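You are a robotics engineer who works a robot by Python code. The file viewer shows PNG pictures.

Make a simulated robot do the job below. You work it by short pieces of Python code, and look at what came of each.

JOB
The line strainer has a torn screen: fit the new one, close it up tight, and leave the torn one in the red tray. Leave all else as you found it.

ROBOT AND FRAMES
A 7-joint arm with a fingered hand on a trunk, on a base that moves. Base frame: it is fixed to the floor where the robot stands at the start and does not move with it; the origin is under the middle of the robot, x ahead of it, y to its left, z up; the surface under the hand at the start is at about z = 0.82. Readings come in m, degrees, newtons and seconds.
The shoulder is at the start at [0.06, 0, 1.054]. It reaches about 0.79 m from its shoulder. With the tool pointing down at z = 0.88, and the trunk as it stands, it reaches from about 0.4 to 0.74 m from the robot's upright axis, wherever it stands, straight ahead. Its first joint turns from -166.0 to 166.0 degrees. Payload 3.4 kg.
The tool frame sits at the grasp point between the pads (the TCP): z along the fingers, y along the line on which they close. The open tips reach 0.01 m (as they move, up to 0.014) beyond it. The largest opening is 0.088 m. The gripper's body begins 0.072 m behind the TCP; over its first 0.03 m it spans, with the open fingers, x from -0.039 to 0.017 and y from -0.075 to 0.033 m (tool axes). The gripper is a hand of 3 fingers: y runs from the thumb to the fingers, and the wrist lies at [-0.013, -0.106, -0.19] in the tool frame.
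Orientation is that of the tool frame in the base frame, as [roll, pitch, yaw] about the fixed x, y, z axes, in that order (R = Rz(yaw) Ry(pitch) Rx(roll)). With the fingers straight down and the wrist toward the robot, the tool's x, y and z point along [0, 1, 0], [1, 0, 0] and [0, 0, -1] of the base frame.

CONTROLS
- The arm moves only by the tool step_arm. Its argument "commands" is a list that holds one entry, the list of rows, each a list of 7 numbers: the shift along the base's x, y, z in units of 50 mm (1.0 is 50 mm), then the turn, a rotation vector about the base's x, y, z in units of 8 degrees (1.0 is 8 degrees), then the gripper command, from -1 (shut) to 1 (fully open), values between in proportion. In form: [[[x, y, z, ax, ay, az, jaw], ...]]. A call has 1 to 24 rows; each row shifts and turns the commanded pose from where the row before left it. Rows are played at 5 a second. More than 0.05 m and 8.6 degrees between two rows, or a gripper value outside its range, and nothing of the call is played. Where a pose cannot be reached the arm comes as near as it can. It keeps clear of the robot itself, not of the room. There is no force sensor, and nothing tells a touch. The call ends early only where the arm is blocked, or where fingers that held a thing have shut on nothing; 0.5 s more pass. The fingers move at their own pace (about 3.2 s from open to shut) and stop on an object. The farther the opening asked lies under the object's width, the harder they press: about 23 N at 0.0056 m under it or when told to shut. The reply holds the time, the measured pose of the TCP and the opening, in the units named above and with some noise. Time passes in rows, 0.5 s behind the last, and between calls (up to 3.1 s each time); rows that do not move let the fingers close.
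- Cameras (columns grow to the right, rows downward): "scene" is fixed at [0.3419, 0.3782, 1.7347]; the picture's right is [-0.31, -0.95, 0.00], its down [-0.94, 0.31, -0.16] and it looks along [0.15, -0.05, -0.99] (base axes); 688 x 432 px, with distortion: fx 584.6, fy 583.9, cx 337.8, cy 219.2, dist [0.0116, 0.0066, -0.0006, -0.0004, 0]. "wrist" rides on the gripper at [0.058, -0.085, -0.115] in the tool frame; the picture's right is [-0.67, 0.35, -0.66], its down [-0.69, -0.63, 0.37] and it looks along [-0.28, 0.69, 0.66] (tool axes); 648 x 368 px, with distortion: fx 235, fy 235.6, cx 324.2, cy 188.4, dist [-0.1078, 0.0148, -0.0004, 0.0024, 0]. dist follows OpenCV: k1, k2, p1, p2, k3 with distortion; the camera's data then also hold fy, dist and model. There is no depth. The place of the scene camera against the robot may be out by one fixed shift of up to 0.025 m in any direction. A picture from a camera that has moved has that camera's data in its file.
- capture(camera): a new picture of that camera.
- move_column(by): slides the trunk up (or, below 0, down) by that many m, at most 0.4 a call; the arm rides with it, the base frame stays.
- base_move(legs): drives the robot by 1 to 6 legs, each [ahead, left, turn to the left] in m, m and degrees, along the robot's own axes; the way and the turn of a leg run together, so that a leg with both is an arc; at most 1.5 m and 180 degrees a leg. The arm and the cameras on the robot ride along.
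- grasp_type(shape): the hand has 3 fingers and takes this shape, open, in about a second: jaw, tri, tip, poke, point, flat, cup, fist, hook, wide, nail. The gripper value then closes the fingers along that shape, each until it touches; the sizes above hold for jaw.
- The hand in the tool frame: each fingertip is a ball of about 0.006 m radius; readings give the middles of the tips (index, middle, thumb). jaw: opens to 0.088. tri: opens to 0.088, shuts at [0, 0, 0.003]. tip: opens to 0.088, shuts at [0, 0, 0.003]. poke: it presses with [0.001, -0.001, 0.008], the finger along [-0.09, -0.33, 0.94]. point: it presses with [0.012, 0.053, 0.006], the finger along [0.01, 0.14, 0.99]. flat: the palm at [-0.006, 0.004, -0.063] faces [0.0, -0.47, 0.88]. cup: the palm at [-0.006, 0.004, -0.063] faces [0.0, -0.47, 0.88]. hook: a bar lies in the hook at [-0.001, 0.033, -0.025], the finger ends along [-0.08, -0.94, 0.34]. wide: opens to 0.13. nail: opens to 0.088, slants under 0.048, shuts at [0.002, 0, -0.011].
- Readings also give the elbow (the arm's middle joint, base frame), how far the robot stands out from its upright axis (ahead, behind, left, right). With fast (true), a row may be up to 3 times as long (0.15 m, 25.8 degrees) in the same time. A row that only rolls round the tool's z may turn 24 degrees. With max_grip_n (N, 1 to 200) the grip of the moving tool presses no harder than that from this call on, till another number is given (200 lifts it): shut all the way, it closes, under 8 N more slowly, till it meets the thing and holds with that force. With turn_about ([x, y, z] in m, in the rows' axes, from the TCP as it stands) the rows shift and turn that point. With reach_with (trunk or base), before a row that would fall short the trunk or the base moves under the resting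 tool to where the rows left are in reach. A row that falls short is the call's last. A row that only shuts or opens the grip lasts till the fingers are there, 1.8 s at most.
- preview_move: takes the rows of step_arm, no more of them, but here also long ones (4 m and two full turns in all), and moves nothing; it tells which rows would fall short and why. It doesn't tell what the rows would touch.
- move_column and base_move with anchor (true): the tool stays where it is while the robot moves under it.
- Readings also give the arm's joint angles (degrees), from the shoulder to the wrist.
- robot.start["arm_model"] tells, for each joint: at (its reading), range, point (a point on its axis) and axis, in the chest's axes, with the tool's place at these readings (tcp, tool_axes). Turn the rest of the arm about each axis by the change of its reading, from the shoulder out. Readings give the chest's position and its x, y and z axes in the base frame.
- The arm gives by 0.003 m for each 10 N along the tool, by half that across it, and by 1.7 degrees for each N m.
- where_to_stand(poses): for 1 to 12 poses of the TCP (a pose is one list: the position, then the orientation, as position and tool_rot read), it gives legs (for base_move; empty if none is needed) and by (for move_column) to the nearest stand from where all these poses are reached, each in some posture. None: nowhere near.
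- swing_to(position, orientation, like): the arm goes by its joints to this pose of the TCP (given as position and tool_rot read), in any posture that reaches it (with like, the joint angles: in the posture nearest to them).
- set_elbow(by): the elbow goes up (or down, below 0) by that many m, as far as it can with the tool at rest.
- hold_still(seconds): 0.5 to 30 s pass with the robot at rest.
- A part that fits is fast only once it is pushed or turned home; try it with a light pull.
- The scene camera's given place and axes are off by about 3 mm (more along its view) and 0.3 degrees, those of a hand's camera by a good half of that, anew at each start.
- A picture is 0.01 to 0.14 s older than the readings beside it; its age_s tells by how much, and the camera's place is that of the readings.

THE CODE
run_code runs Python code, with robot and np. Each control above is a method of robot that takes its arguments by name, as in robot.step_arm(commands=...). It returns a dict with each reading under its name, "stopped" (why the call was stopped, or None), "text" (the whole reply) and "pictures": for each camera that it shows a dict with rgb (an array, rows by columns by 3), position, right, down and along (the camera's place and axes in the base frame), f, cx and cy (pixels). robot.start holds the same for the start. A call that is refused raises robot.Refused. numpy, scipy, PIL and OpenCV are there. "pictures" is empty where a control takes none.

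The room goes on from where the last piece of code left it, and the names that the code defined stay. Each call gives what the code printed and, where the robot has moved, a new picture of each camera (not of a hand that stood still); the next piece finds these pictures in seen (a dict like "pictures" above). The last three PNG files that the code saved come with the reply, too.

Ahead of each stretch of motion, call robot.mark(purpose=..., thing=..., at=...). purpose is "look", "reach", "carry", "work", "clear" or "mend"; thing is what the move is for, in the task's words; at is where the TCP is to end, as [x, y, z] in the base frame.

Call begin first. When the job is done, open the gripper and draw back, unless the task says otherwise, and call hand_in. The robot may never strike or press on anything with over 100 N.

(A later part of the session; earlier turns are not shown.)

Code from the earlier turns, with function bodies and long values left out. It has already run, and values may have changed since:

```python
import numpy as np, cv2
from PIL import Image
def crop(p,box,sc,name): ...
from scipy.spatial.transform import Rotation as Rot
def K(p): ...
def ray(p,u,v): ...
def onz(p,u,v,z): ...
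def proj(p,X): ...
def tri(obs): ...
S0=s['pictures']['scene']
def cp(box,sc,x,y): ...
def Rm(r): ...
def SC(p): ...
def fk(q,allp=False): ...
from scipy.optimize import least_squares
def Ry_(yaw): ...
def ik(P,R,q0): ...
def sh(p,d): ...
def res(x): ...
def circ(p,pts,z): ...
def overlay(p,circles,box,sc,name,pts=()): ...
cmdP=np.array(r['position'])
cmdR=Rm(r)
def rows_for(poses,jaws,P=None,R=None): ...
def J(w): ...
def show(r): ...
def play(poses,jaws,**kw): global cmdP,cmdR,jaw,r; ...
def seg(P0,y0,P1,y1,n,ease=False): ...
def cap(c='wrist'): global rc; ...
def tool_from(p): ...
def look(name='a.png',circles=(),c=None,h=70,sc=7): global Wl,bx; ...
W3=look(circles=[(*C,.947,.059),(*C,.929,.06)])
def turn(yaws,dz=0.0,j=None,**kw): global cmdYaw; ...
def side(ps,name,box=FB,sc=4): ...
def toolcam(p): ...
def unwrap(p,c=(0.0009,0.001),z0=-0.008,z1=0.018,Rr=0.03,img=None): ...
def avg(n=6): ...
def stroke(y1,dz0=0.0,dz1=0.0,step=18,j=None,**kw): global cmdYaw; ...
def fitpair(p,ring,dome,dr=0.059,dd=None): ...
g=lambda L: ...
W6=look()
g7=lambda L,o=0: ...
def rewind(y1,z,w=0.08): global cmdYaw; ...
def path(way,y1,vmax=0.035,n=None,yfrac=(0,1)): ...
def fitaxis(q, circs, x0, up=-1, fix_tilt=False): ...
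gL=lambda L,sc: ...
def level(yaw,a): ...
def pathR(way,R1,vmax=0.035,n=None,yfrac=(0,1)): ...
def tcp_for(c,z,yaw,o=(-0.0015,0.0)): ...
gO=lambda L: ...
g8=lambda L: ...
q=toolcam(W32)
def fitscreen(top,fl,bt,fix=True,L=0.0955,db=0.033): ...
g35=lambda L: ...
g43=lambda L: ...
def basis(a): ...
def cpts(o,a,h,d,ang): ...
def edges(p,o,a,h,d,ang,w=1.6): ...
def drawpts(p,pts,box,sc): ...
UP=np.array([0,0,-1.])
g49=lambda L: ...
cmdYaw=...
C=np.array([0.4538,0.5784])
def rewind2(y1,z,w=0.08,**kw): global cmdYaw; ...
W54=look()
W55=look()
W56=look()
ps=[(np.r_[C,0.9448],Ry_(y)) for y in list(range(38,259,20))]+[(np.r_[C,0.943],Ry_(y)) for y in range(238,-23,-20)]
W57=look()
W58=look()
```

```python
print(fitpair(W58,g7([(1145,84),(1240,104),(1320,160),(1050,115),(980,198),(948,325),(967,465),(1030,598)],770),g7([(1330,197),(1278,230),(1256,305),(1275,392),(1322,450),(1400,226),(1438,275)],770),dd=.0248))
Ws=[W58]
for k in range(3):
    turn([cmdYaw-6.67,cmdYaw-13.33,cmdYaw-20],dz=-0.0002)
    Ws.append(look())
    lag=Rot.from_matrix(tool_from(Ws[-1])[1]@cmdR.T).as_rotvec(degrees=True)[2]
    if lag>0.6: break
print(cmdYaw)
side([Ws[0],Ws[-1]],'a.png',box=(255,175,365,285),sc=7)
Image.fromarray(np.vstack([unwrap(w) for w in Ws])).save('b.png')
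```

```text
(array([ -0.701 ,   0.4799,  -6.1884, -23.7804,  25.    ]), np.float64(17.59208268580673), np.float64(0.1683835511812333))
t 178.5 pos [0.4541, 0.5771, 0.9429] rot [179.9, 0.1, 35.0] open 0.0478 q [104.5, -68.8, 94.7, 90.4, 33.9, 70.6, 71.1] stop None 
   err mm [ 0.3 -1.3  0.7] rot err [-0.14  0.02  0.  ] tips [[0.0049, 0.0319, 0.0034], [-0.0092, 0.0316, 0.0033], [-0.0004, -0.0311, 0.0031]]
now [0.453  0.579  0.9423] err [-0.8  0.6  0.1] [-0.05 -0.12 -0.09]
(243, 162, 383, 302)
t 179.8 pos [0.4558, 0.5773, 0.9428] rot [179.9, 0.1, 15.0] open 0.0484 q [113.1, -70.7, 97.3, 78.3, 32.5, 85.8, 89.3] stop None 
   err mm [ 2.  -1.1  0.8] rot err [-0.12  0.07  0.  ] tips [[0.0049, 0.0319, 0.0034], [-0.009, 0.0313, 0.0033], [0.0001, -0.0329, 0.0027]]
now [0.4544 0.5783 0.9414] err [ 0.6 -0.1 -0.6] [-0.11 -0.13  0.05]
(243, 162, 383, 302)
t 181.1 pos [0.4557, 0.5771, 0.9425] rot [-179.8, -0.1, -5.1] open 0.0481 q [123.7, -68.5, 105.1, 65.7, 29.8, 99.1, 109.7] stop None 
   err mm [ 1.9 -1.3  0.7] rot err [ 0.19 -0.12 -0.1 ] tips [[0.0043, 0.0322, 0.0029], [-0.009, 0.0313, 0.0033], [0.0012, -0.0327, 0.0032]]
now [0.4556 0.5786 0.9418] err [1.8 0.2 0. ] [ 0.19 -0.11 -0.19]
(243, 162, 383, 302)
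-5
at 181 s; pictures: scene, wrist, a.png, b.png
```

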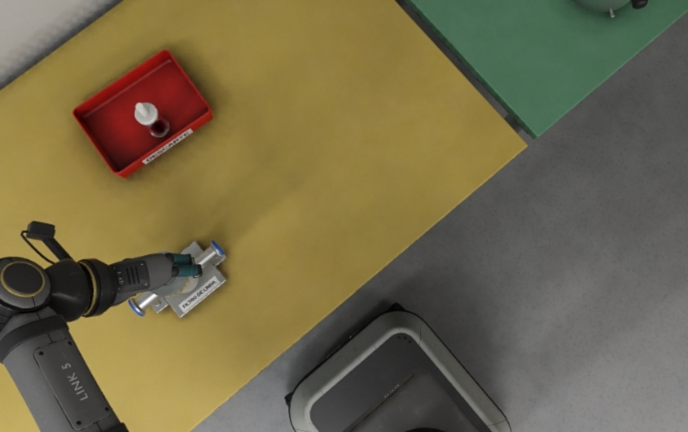

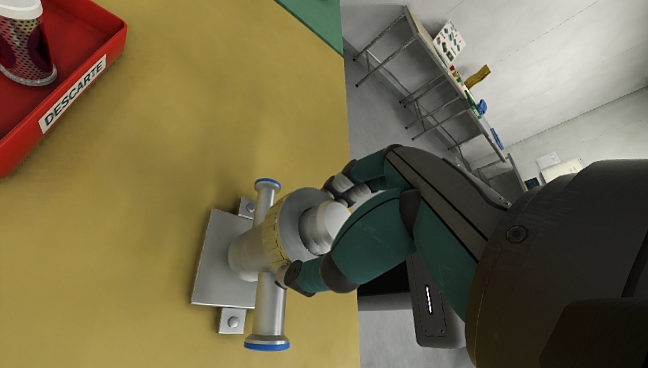

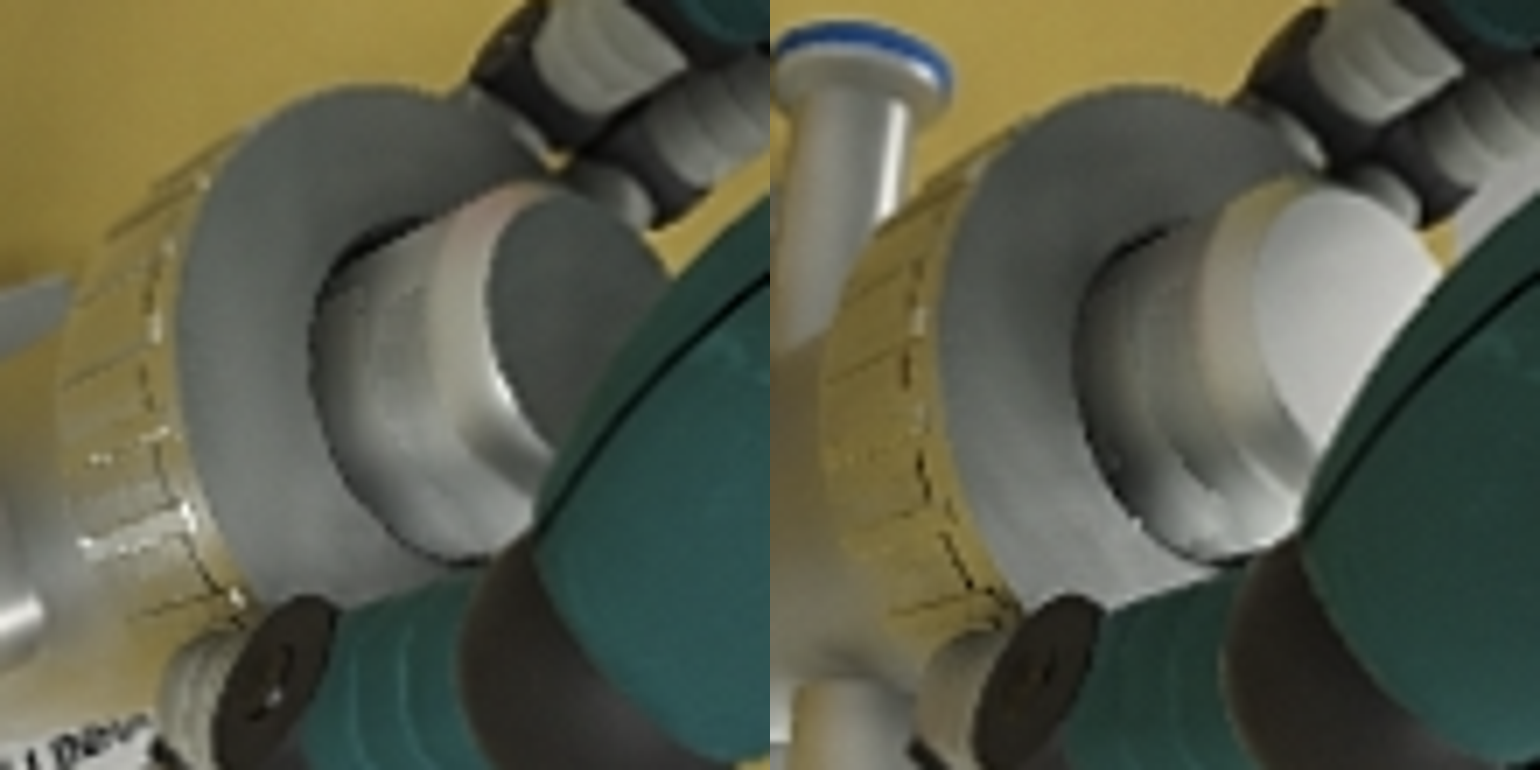

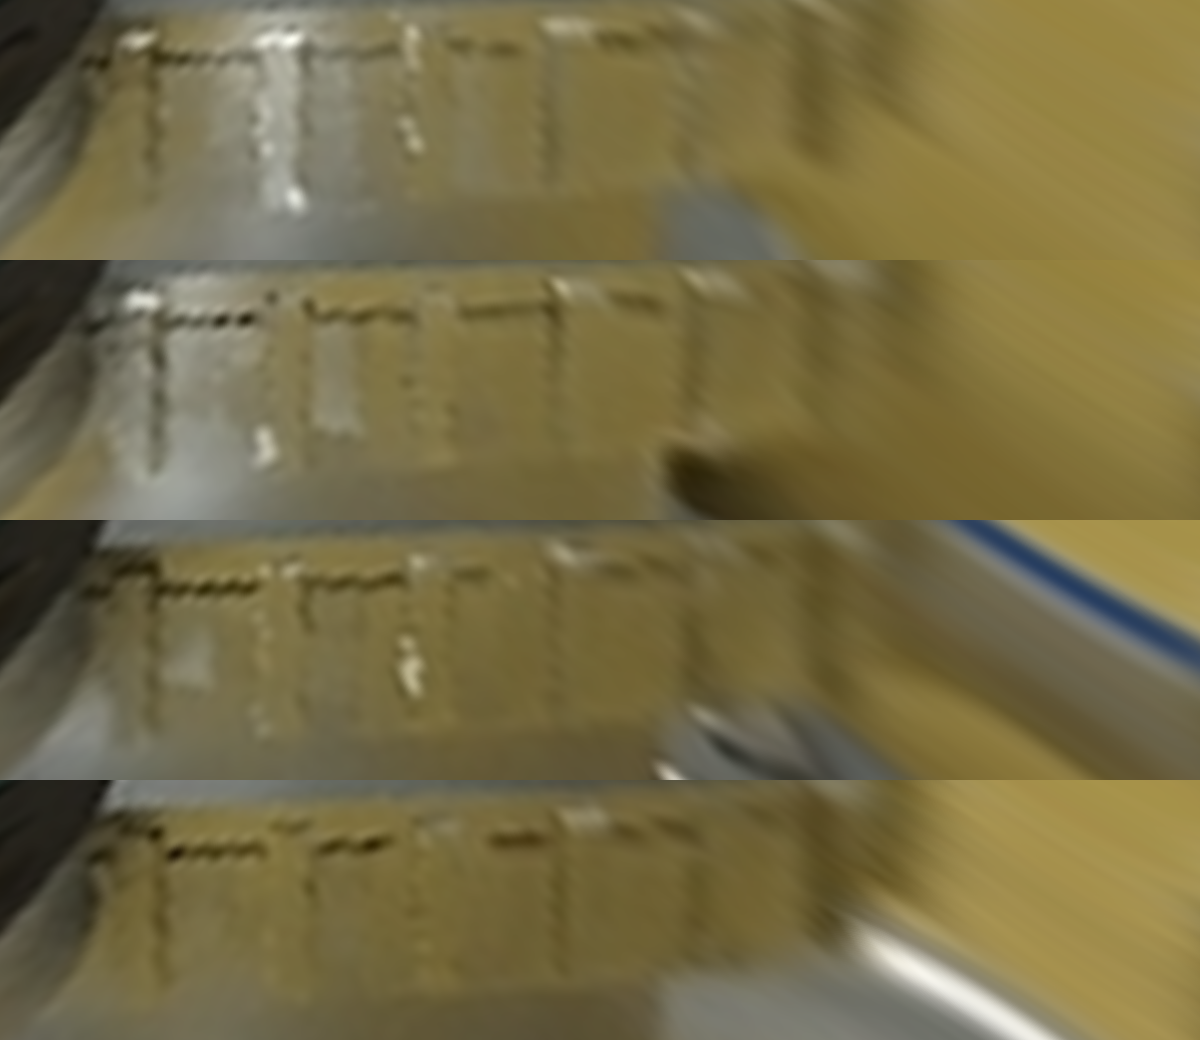

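```python
turn([-11,-17,-22],dz=-0.0002)
Ws.append(look())
side([Ws[-2],Ws[-1]],'a.png',box=(255,175,365,285),sc=7)
Image.fromarray(np.vstack([unwrap(w) for w in Ws[-3:]])).save('b.png')
```

```text
t 182.2 pos [0.4563, 0.5768, 0.9423] rot [-180.0, -0.1, -22.2] open 0.0474 q [133.1, -68.7, 111.3, 55.0, 31.5, 109.6, 126.7] stop None 
   err mm [ 2.5 -1.6  0.7] rot err [-0.04 -0.09 -0.2 ] tips [[0.0043, 0.0322, 0.0029], [-0.0088, 0.0319, 0.0031], [-0.0011, -0.033, 0.0033]]
now [0.4548 0.5774 0.9416] err [ 1. -1.  0.] [-0.08 -0.26 -0.27]
(243, 162, 383, 302)
at 182 s; pictures: scene, wrist, a.png, b.png
```

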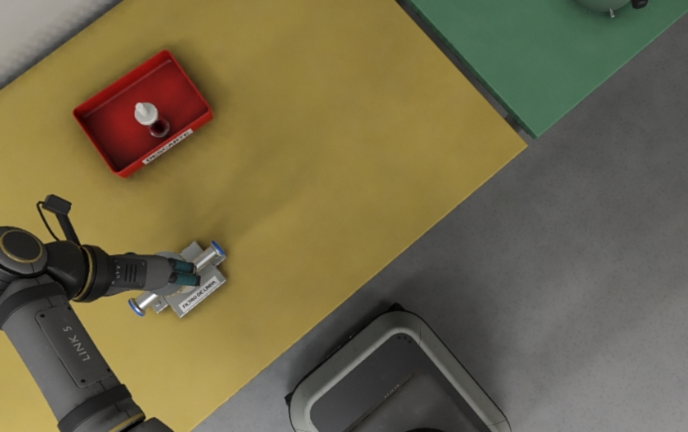

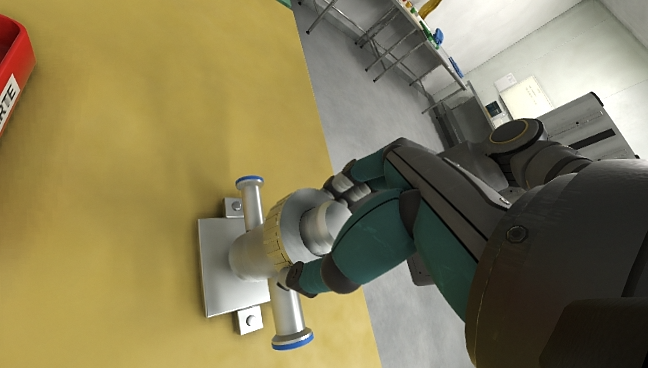

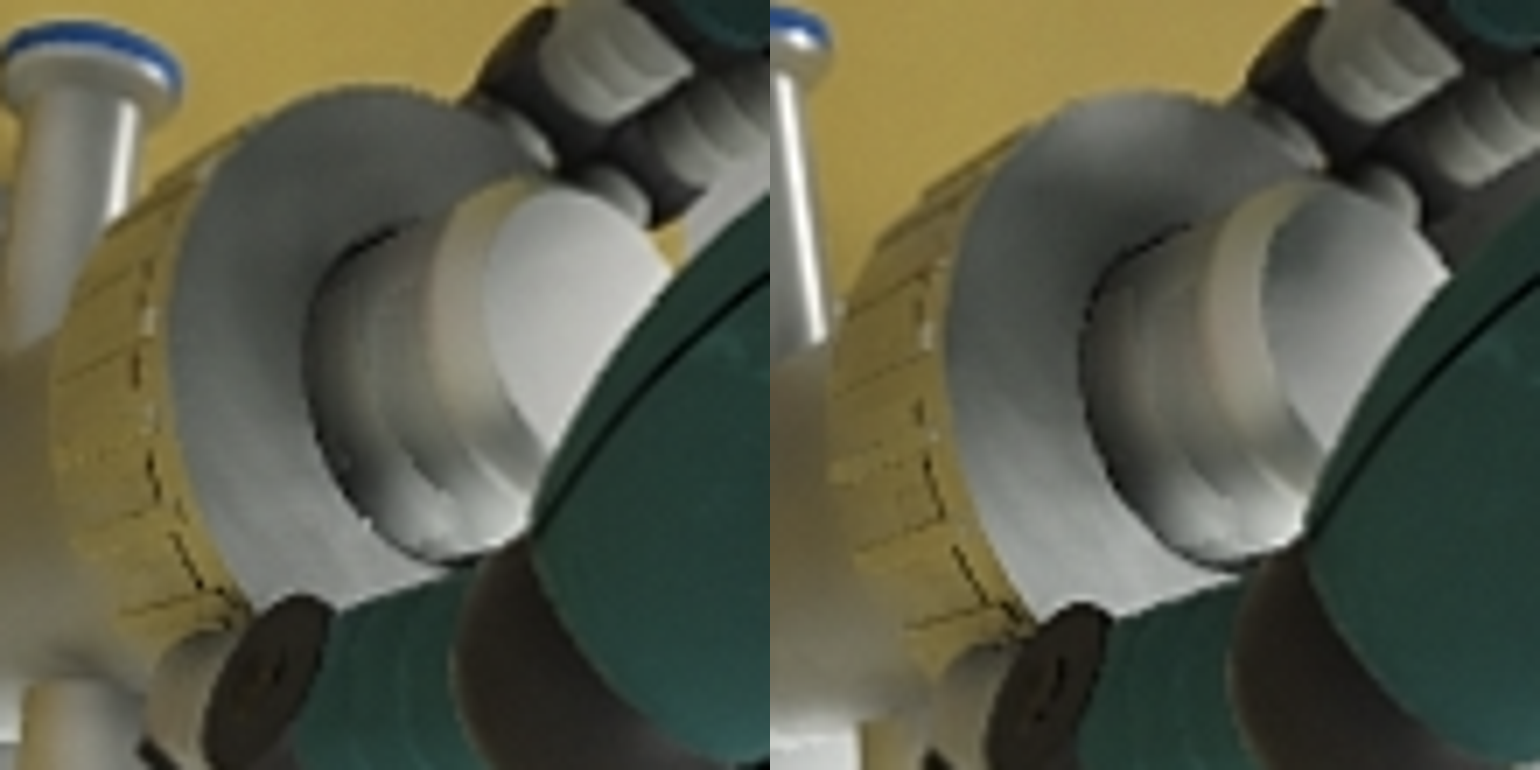

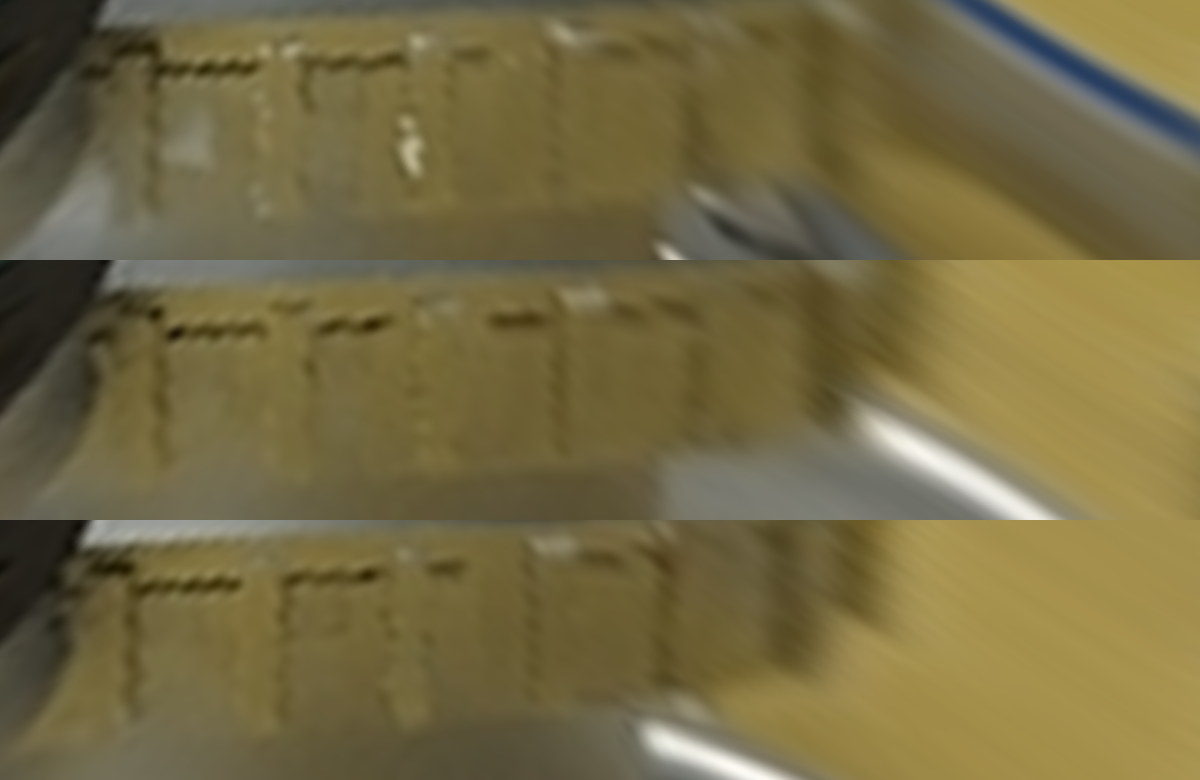

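```python
robot.mark(purpose='work',thing='line strainer nut',at=[*map(float,C),0.9416])
rewind2(75,0.9416)
V=[look()]
turn([70,65]);V.append(look())
turn([60,55]);V.append(look())
side([V[0],V[-1]],'a.png',box=(255,175,365,285),sc=7)
Image.fromarray(np.vstack([unwrap(w) for w in V])).save('b.png')
```

```text
t 187.0 pos [0.4536, 0.5779, 0.9423] rot [-180.0, 0.0, 74.8] open 0.0491 q [100.5, -36.6, 110.1, 110.6, 6.6, 32.9, 52.7] stop None 
   err mm [-0.2 -0.5  0.7] rot err [ 0.   0.  -0.2] tips [[0.0057, 0.0328, 0.0043], [-0.0103, 0.0336, 0.0037], [0.0003, -0.0318, 0.0025]]
now [0.4526 0.5777 0.9416] err [-1.2 -0.7  0. ] [-0.03  0.1  -0.23]
(243, 162, 383, 302)
t 188.0 pos [0.4541, 0.5784, 0.9421] rot [179.8, 0.2, 65.4] open 0.0481 q [100.5, -42.3, 108.7, 106.6, 9.2, 40.0, 60.4] stop None 
   err mm [0.3 0.  0.5] rot err [-0.27 -0.1   0.4 ] tips [[0.0057, 0.0328, 0.0043], [-0.0087, 0.0329, 0.0034], [-0.002, -0.0324, 0.0028]]
now [0.4544 0.5782 0.942 ] err [ 0.6 -0.2  0.4] [ 0.01 -0.23  0.31]
(243, 162, 383, 302)
t 189.0 pos [0.4536, 0.5778, 0.9419] rot [179.8, 0.0, 55.3] open 0.0465 q [101.8, -47.1, 108.0, 102.0, 11.8, 48.1, 67.7] stop None 
   err mm [-0.2 -0.6  0.3] rot err [-0.11 -0.16  0.3 ] tips [[0.0069, 0.0336, 0.0034], [-0.0087, 0.0329, 0.0034], [-0.0028, -0.0306, 0.0024]]
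now [0.4523 0.5792 0.9417] err [-1.5  0.8  0.1] [ 0.13 -0.11  0.25]
(243, 162, 383, 302)
at 189 s; pictures: scene, wrist, a.png, b.png
```

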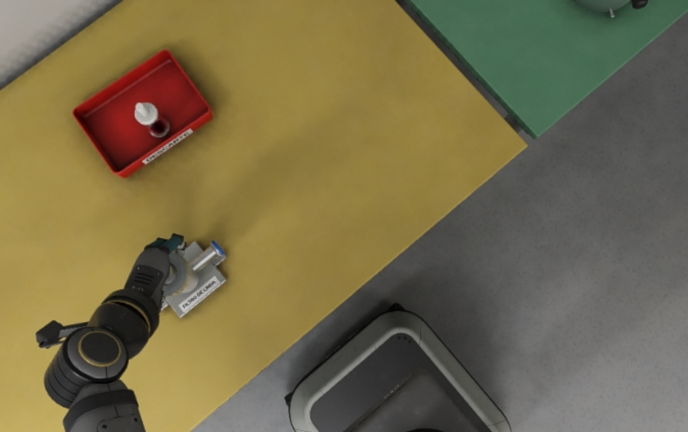

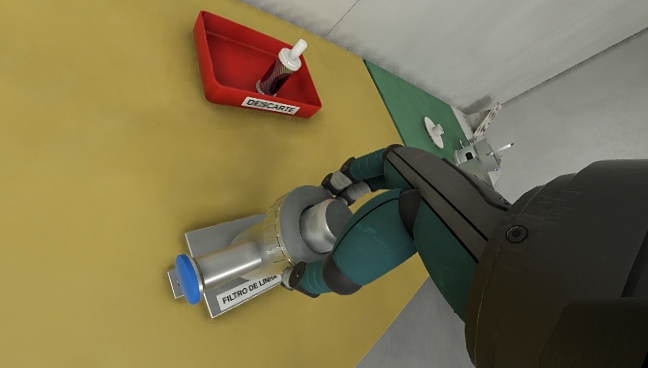

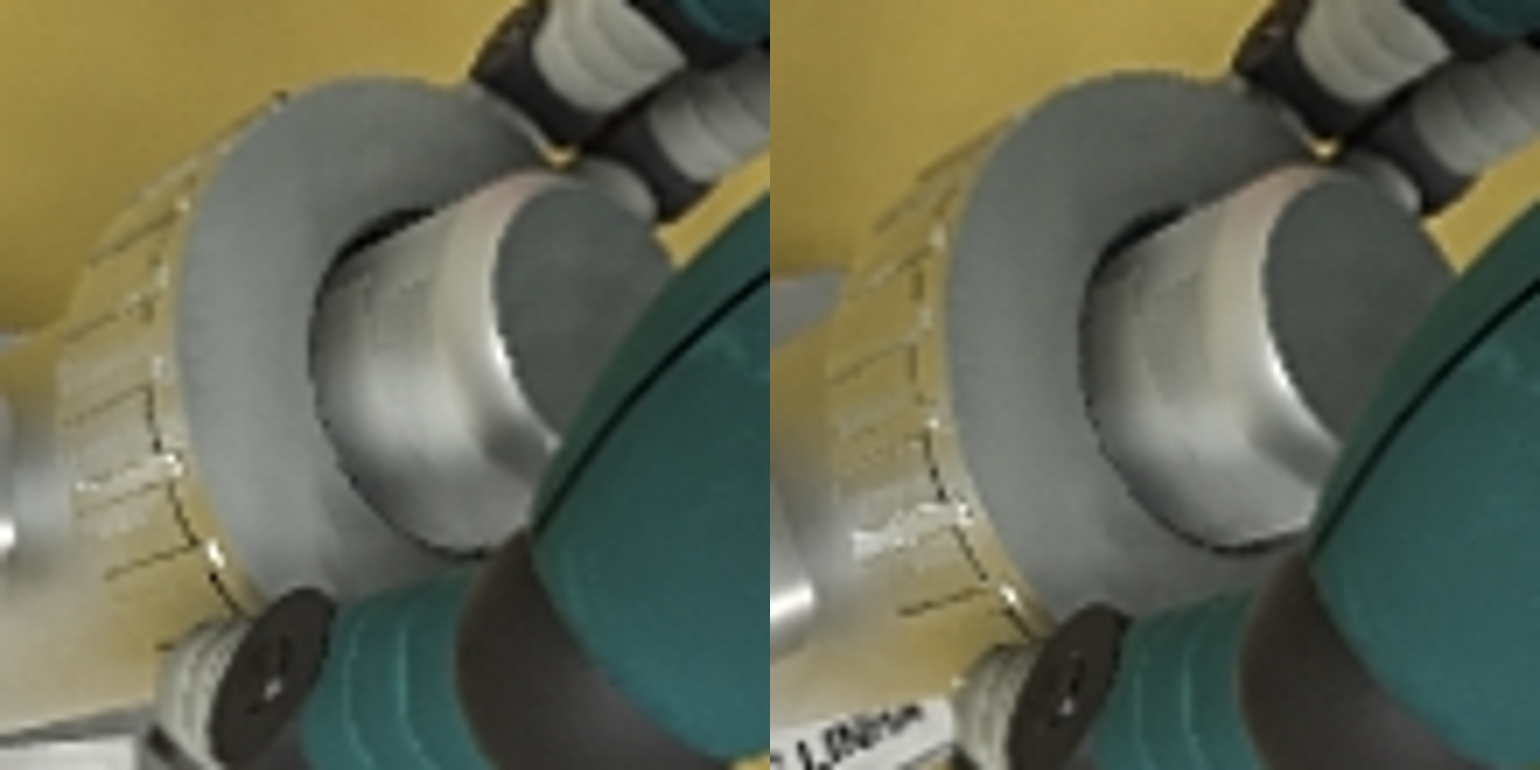

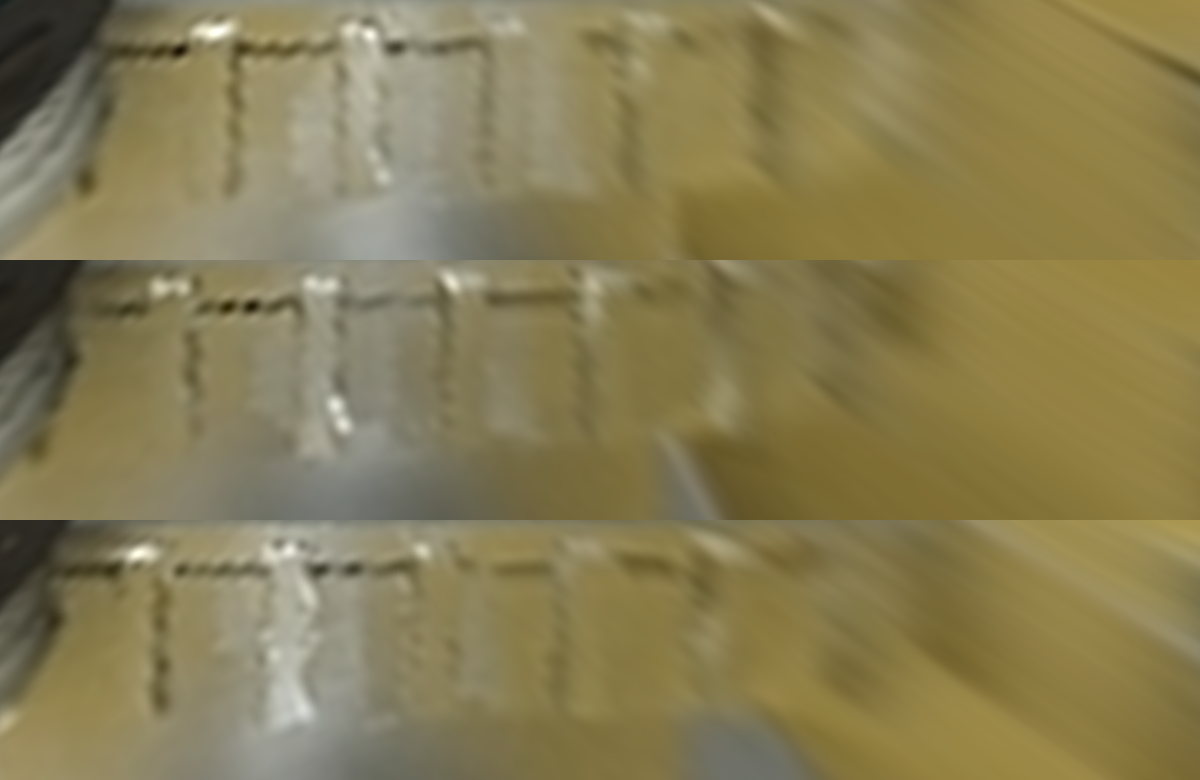

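```python
turn([50,45]);V.append(look())
turn([40,35]);V.append(look())
side([V[-3],V[-1]],'a.png',box=(255,175,365,285),sc=7)
Image.fromarray(np.vstack([unwrap(w,z0=-0.01,z1=.014) for w in V[-3:]])).save('b.png')
```

```text
t 189.8 pos [0.4534, 0.5774, 0.9419] rot [179.8, 0.0, 46.2] open 0.0458 q [103.8, -51.4, 107.7, 97.2, 13.9, 55.9, 74.6] stop None 
   err mm [-0.4 -1.   0.3] rot err [-0.14 -0.14  1.2 ] tips [[0.0068, 0.0323, 0.0039], [-0.008, 0.0317, 0.0025], [-0.0041, -0.031, 0.0022]]
now [0.4515 0.579  0.9401] err [-2.3  0.6 -1.5] [ 0.03 -0.18  0.99]
(243, 162, 383, 302)
t 190.9 pos [0.4499, 0.5757, 0.943] rot [179.8, 0.2, 35.8] open 0.0444 q [107.1, -54.1, 108.7, 91.7, 14.4, 64.5, 82.6] stop None 
   err mm [-3.9 -2.7  1.4] rot err [-0.28  0.05  0.8 ] tips [[0.0037, 0.0334, 0.0036], [-0.0097, 0.0302, 0.0039], [-0.0029, -0.0318, 0.0014]]
now [0.4504 0.5755 0.9402] err [-3.4 -2.9 -1.4] [-0.16  0.03  0.75]
(243, 162, 383, 302)
at 191 s; pictures: scene, wrist, a.png, b.png
```

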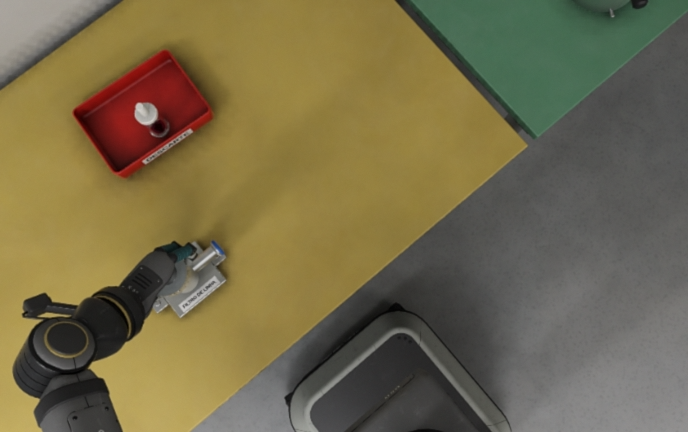

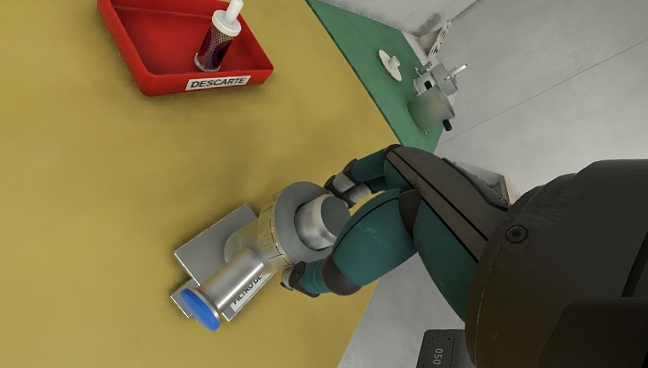

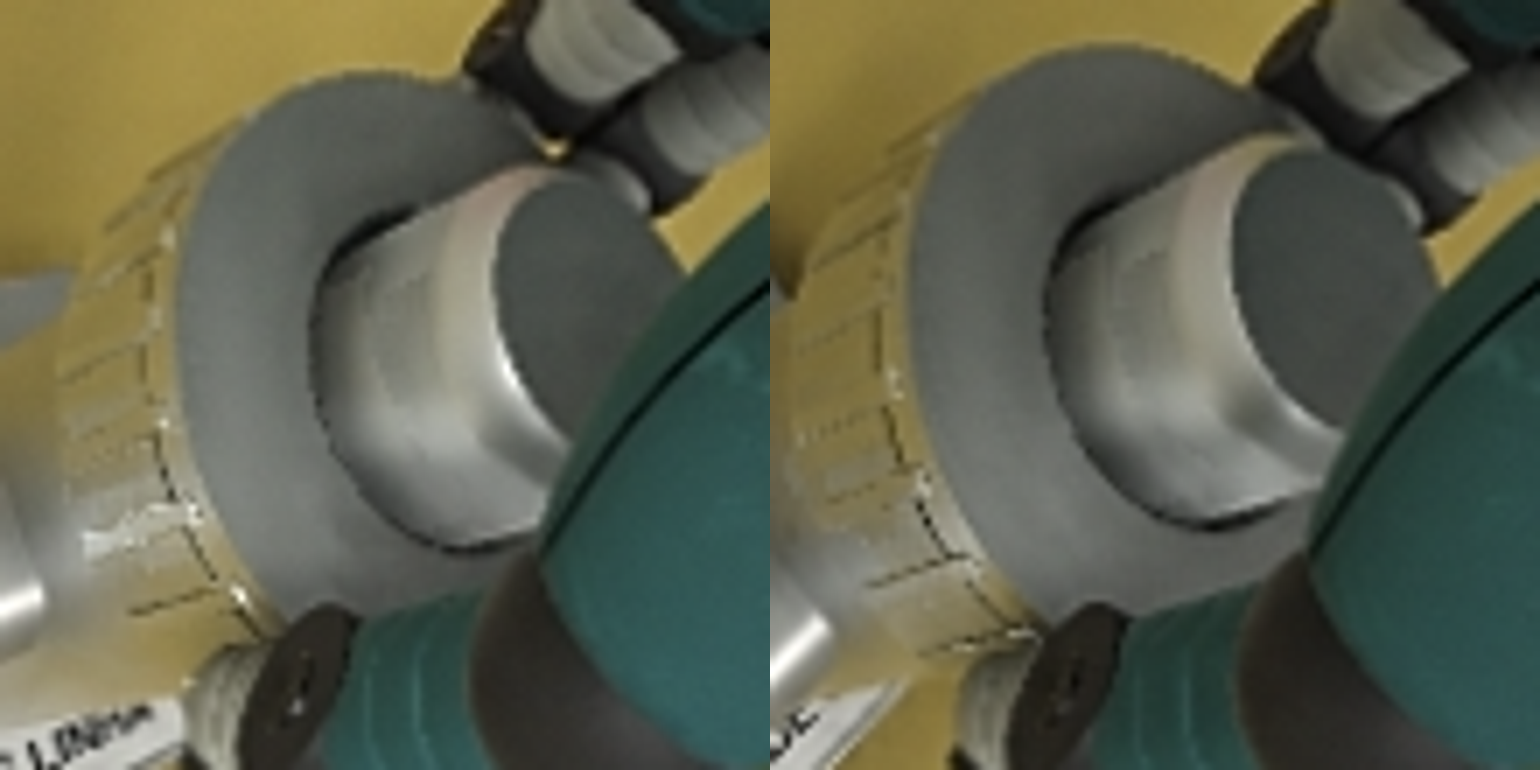

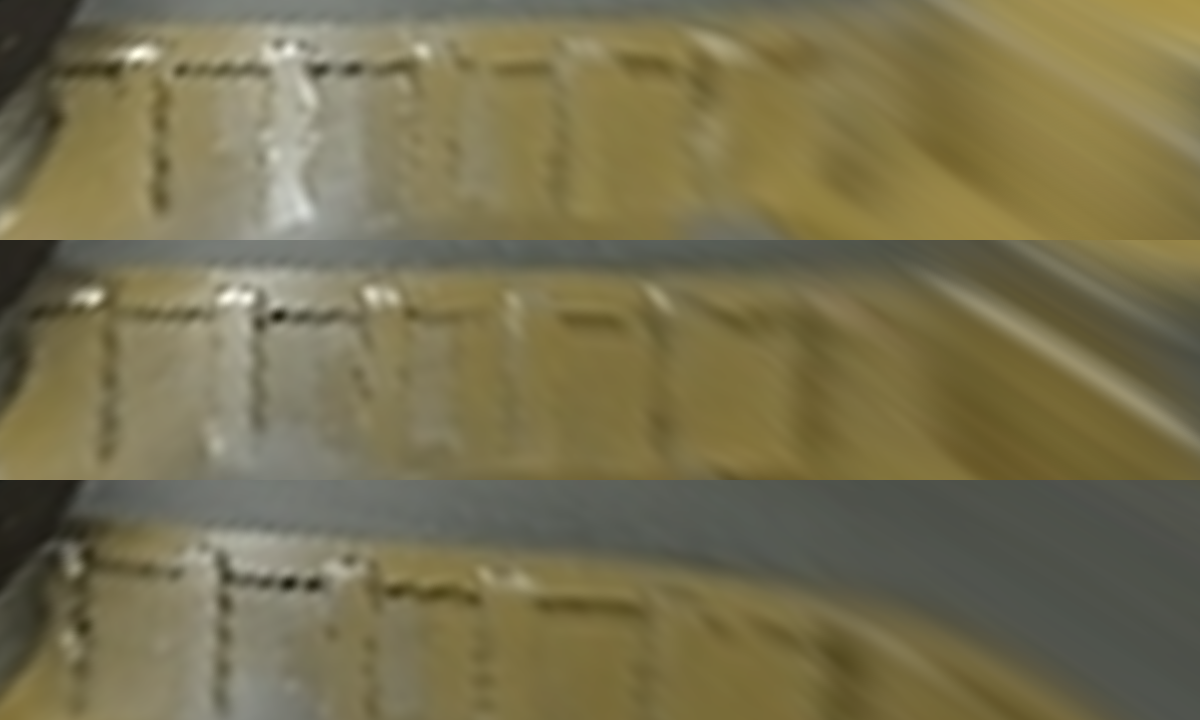

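```python
def ringc(p,o0,z=-0.005):
    o_=np.array([*o0,z])
    for w in(2.5,1.5,1.2):
        E=edges(p,o_,UP,0,.0585,list(range(-60,85,5)),w)
        Q=np.array([onz(q,*u,z)[:2] for u in E])
        c=least_squares(lambda c:(np.linalg.norm(Q-c,axis=1)-.02925)*1000,o_[:2],loss='soft_l1',f_scale=.3).x;o_=np.array([*c,z])
    return o_
def wun(p,o0):
    c=ringc(p,o0)[:2];yaw=Rot.from_matrix(tool_from(p)[1]).as_euler('xyz',degrees=True)[2]
    im=unwrap(p,c=c,z0=-.006,z1=.009);shf=int(round(((-yaw)%15)*10))
    print(round(yaw,1),c*1000,shf)
    out=np.zeros((im.shape[0],1000,3),np.uint8);out[:,shf:]=im[:,:1000-shf];return out
Image.fromarray(np.vstack([wun(W3,(.0005,.001)),wun(Ws[-1],(-.001,.001))]+[wun(w,(0,.002)) for w in V[:-1]]+[wun(V[-1],(.005,.001))])).save('a.png')
print(fitpair(V[2],g7([(365,71),(455,86),(520,125),(280,98),(210,180),(177,305),(195,445),(258,580)]),g7([(575,180),(520,212),(497,290),(515,375),(565,435),(640,210),(685,265)]),dd=.0248))
side([W3,V[2]],'b.png',box=(255,175,365,285),sc=7)
```

```text
15.3 [0.8208 1.7577] 147
-22.3 [-0.5713  0.7695] 73
74.8 [0.2316 2.1479] 2
65.3 [-0.2856  2.2042] 97
55.3 [0.5405 2.4987] 47
46.0 [1.3908 2.3856] 140
35.7 [4.5659 1.9849] 93
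(array([  0.2518,   0.8177,  -7.0202, -25.8298,  25.    ]), np.float64(18.80959635554687), np.float64(0.23750756839451623))
at 191 s; pictures: a.png, b.png
```

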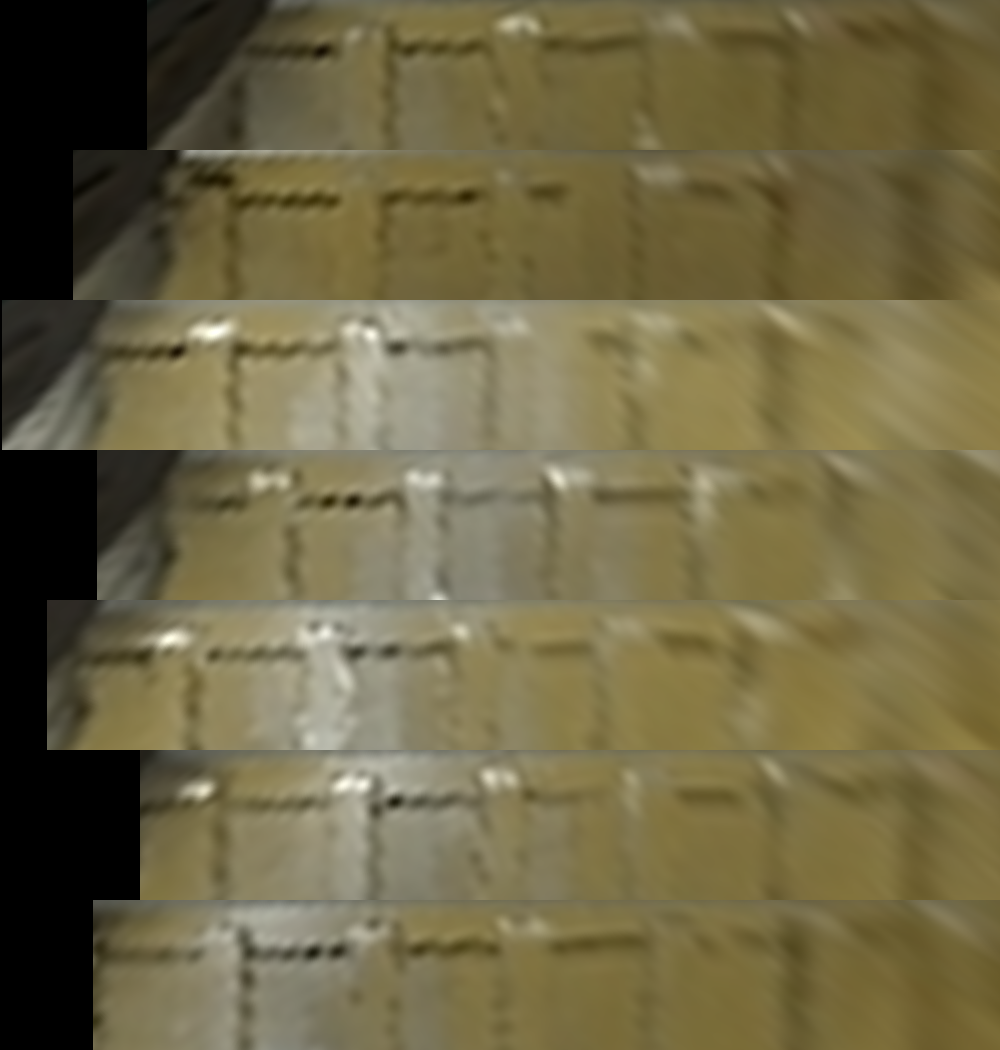

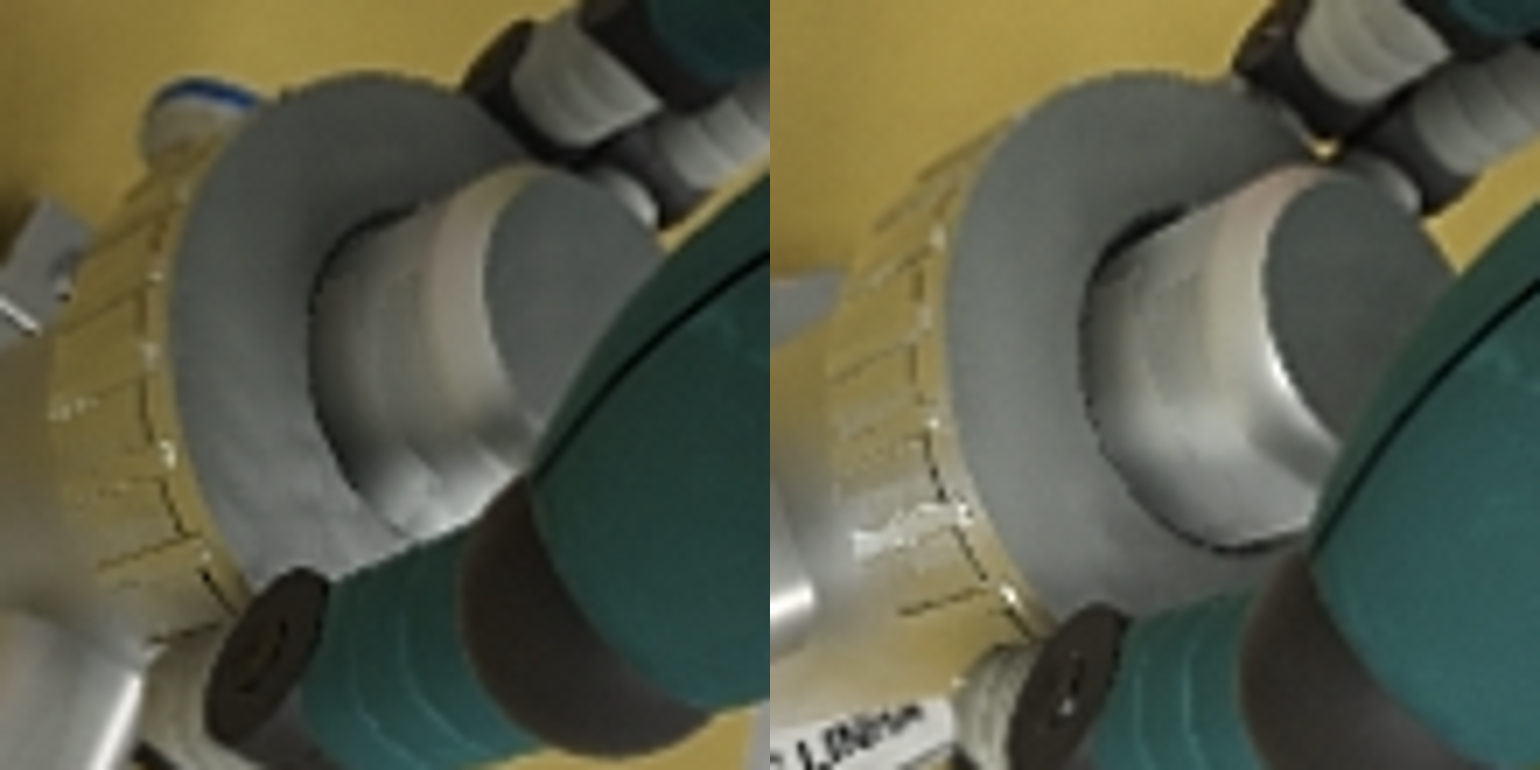

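```python
robot.mark(purpose='work',thing='line strainer nut',at=[*map(float,C),0.9416])
rewind2(90,0.9416)
U=[look()]
turn([85,80,75,70,66]);U.append(look())
side(U,'b.png',box=(255,175,365,285),sc=7)
Image.fromarray(np.vstack([wun(V[-1],(.005,.001)),wun(U[0],(0,.002)),wun(U[1],(.002,.002))])).save('a.png')
```

```text
t 195.8 pos [0.4538, 0.5764, 0.9424] rot [179.9, 0.0, 89.9] open 0.0547 q [103.0, -27.6, 113.3, 115.8, 4.7, 22.8, 37.5] stop None 
   err mm [ 0.  -2.   0.8] rot err [-0.  -0.1 -0.1] tips [[0.0052, 0.0366, 0.0063], [-0.0097, 0.032, 0.0034], [-0.0013, -0.0319, 0.0028]]
now [0.4524 0.5781 0.9401] err [-1.4 -0.3 -1.5] [ 0.13 -0.   -0.2 ]
(243, 162, 383, 302)
t 197.5 pos [0.4528, 0.5747, 0.943] rot [-179.8, 0.2, 66.5] open 0.0528 q [100.6, -41.0, 109.0, 107.5, 8.6, 39.0, 59.2] stop None 
   err mm [-1.  -3.7  1.4] rot err [-0.1   0.26  0.5 ] tips [[0.0047, 0.0362, 0.0053], [-0.0092, 0.0308, 0.0033], [-0.0062, -0.0312, 0.0018]]
now [0.4521 0.5749 0.9403] err [-1.7 -3.5 -1.3] [0.2  0.17 0.54]
(243, 162, 383, 302)
35.7 [4.5659 1.9849] 93
89.8 [0.8365 2.2025] 2
66.5 [2.9215 1.7567] 85
at 197 s; pictures: scene, wrist, b.png, a.png
```

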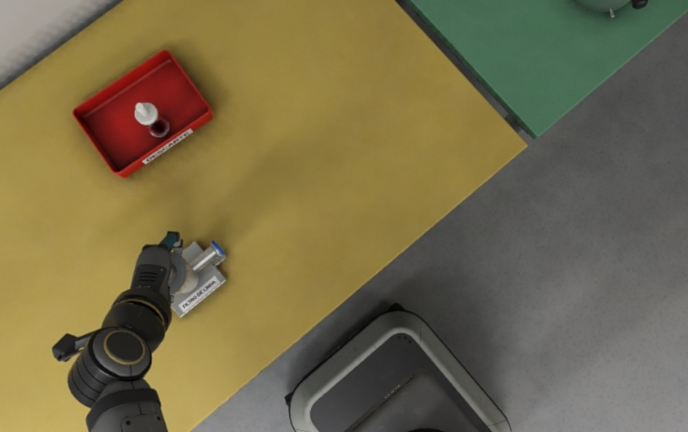

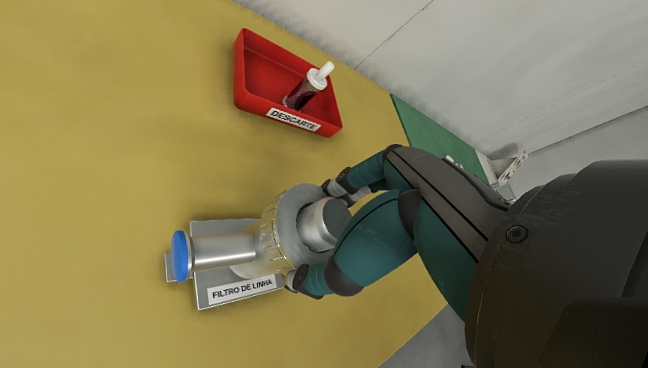

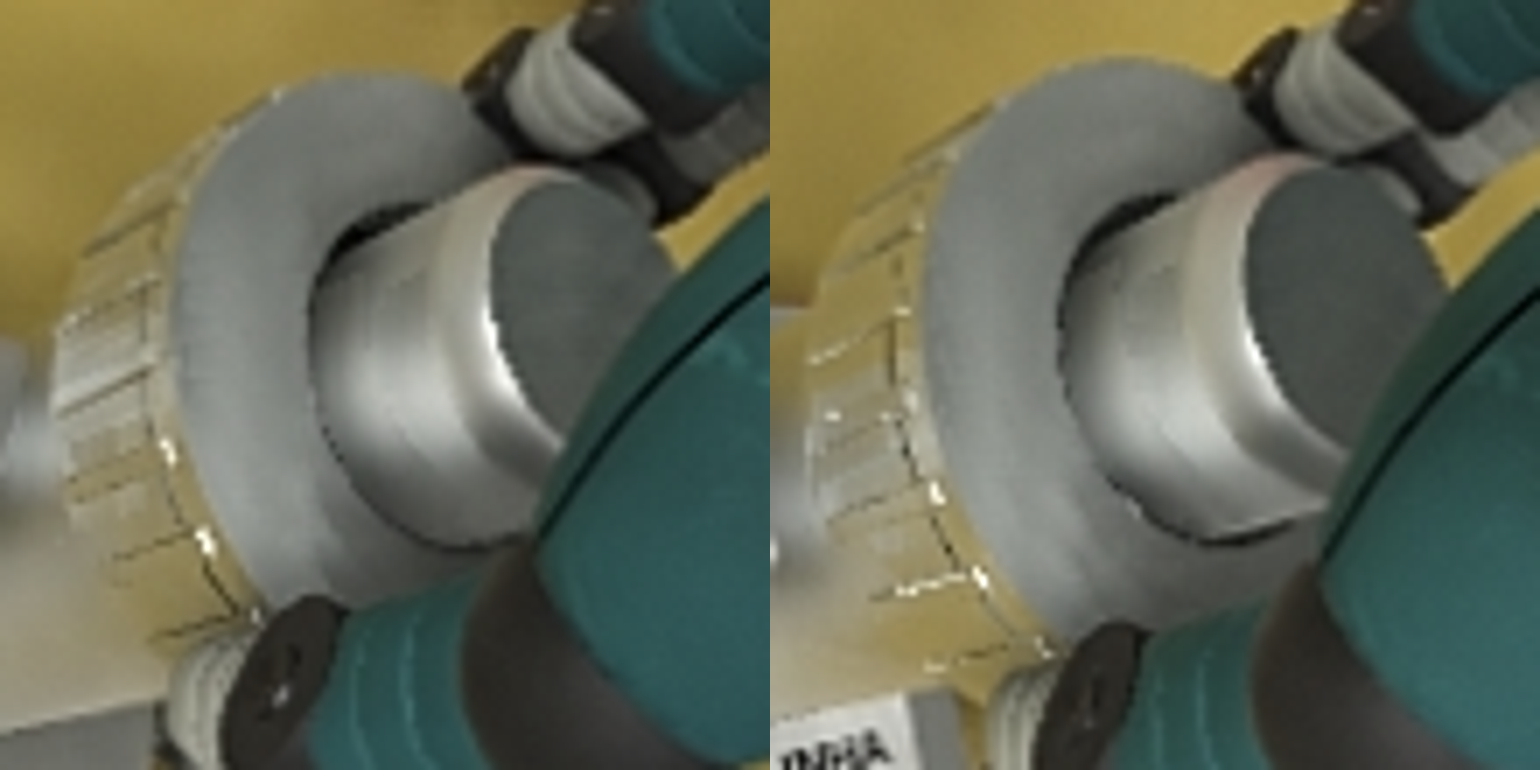

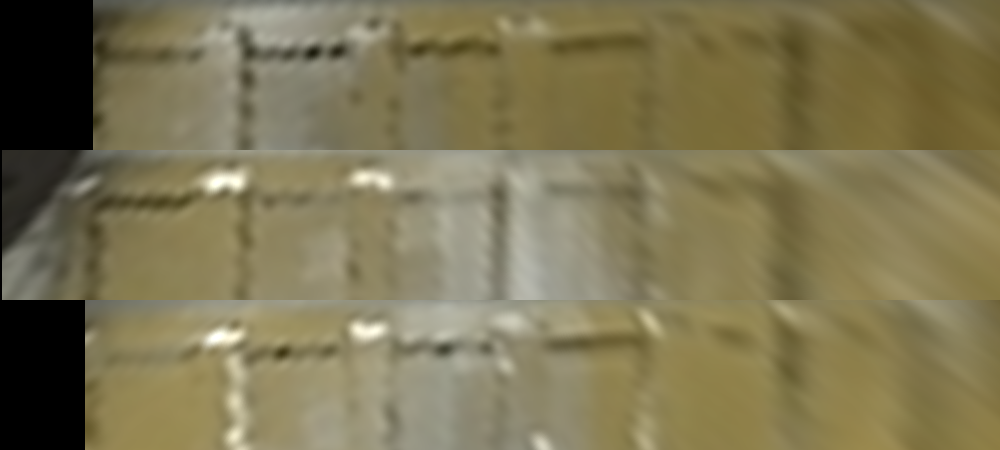

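```python
End=np.array([0.45,0.44,1.075])
robot.mark(purpose='clear',thing='line strainer nut',at=[*map(float,End)])
ps=[(cmdP.copy(),cmdR)]+pathR([[*C,1.0],[0.452,0.53,1.06],End],Ry_(95),vmax=0.035,yfrac=(0.3,1.0))
t=robot.preview_move(commands=[rows_for(ps,[1]*len(ps))])['text'];print(t)
if t.startswith('every row'):
    play(ps,[1.0]*len(ps))
    Sf=cap('scene');Wf=cap()
    side([S0,Sf],'a.png',box=(110,220,250,340),sc=6)
    side([S0,Sf],'b.png',box=(60,40,230,190),sc=5)
    u,v=proj(Wf,np.r_[C,.92])[0].astype(int);crop(Wf,(max(u-90,0),max(v-90,0),u+90,v+90),5,'c.png')
```

```text
every row is in reach
fingertips at the last pose, as now bent (base frame): [[0.486, 0.447, 1.068], [0.482, 0.432, 1.071], [0.42, 0.43, 1.072]]
t 202.1 pos [0.4502, 0.439, 1.0741] rot [179.8, -0.1, 94.8] open 0.0806 q [49.0, -17.7, 37.8, 119.1, 9.9, 38.2, 2.2] stop None 
   err mm [ 0.2 -1.  -0.9] rot err [ 0.12 -0.19 -0.2 ] tips [[0.0057, 0.048, 0.003], [-0.0101, 0.0488, 0.0028], [0.0, -0.0496, 0.0015]]
at 203 s; pictures: scene, wrist, a.png, b.png, c.png
```

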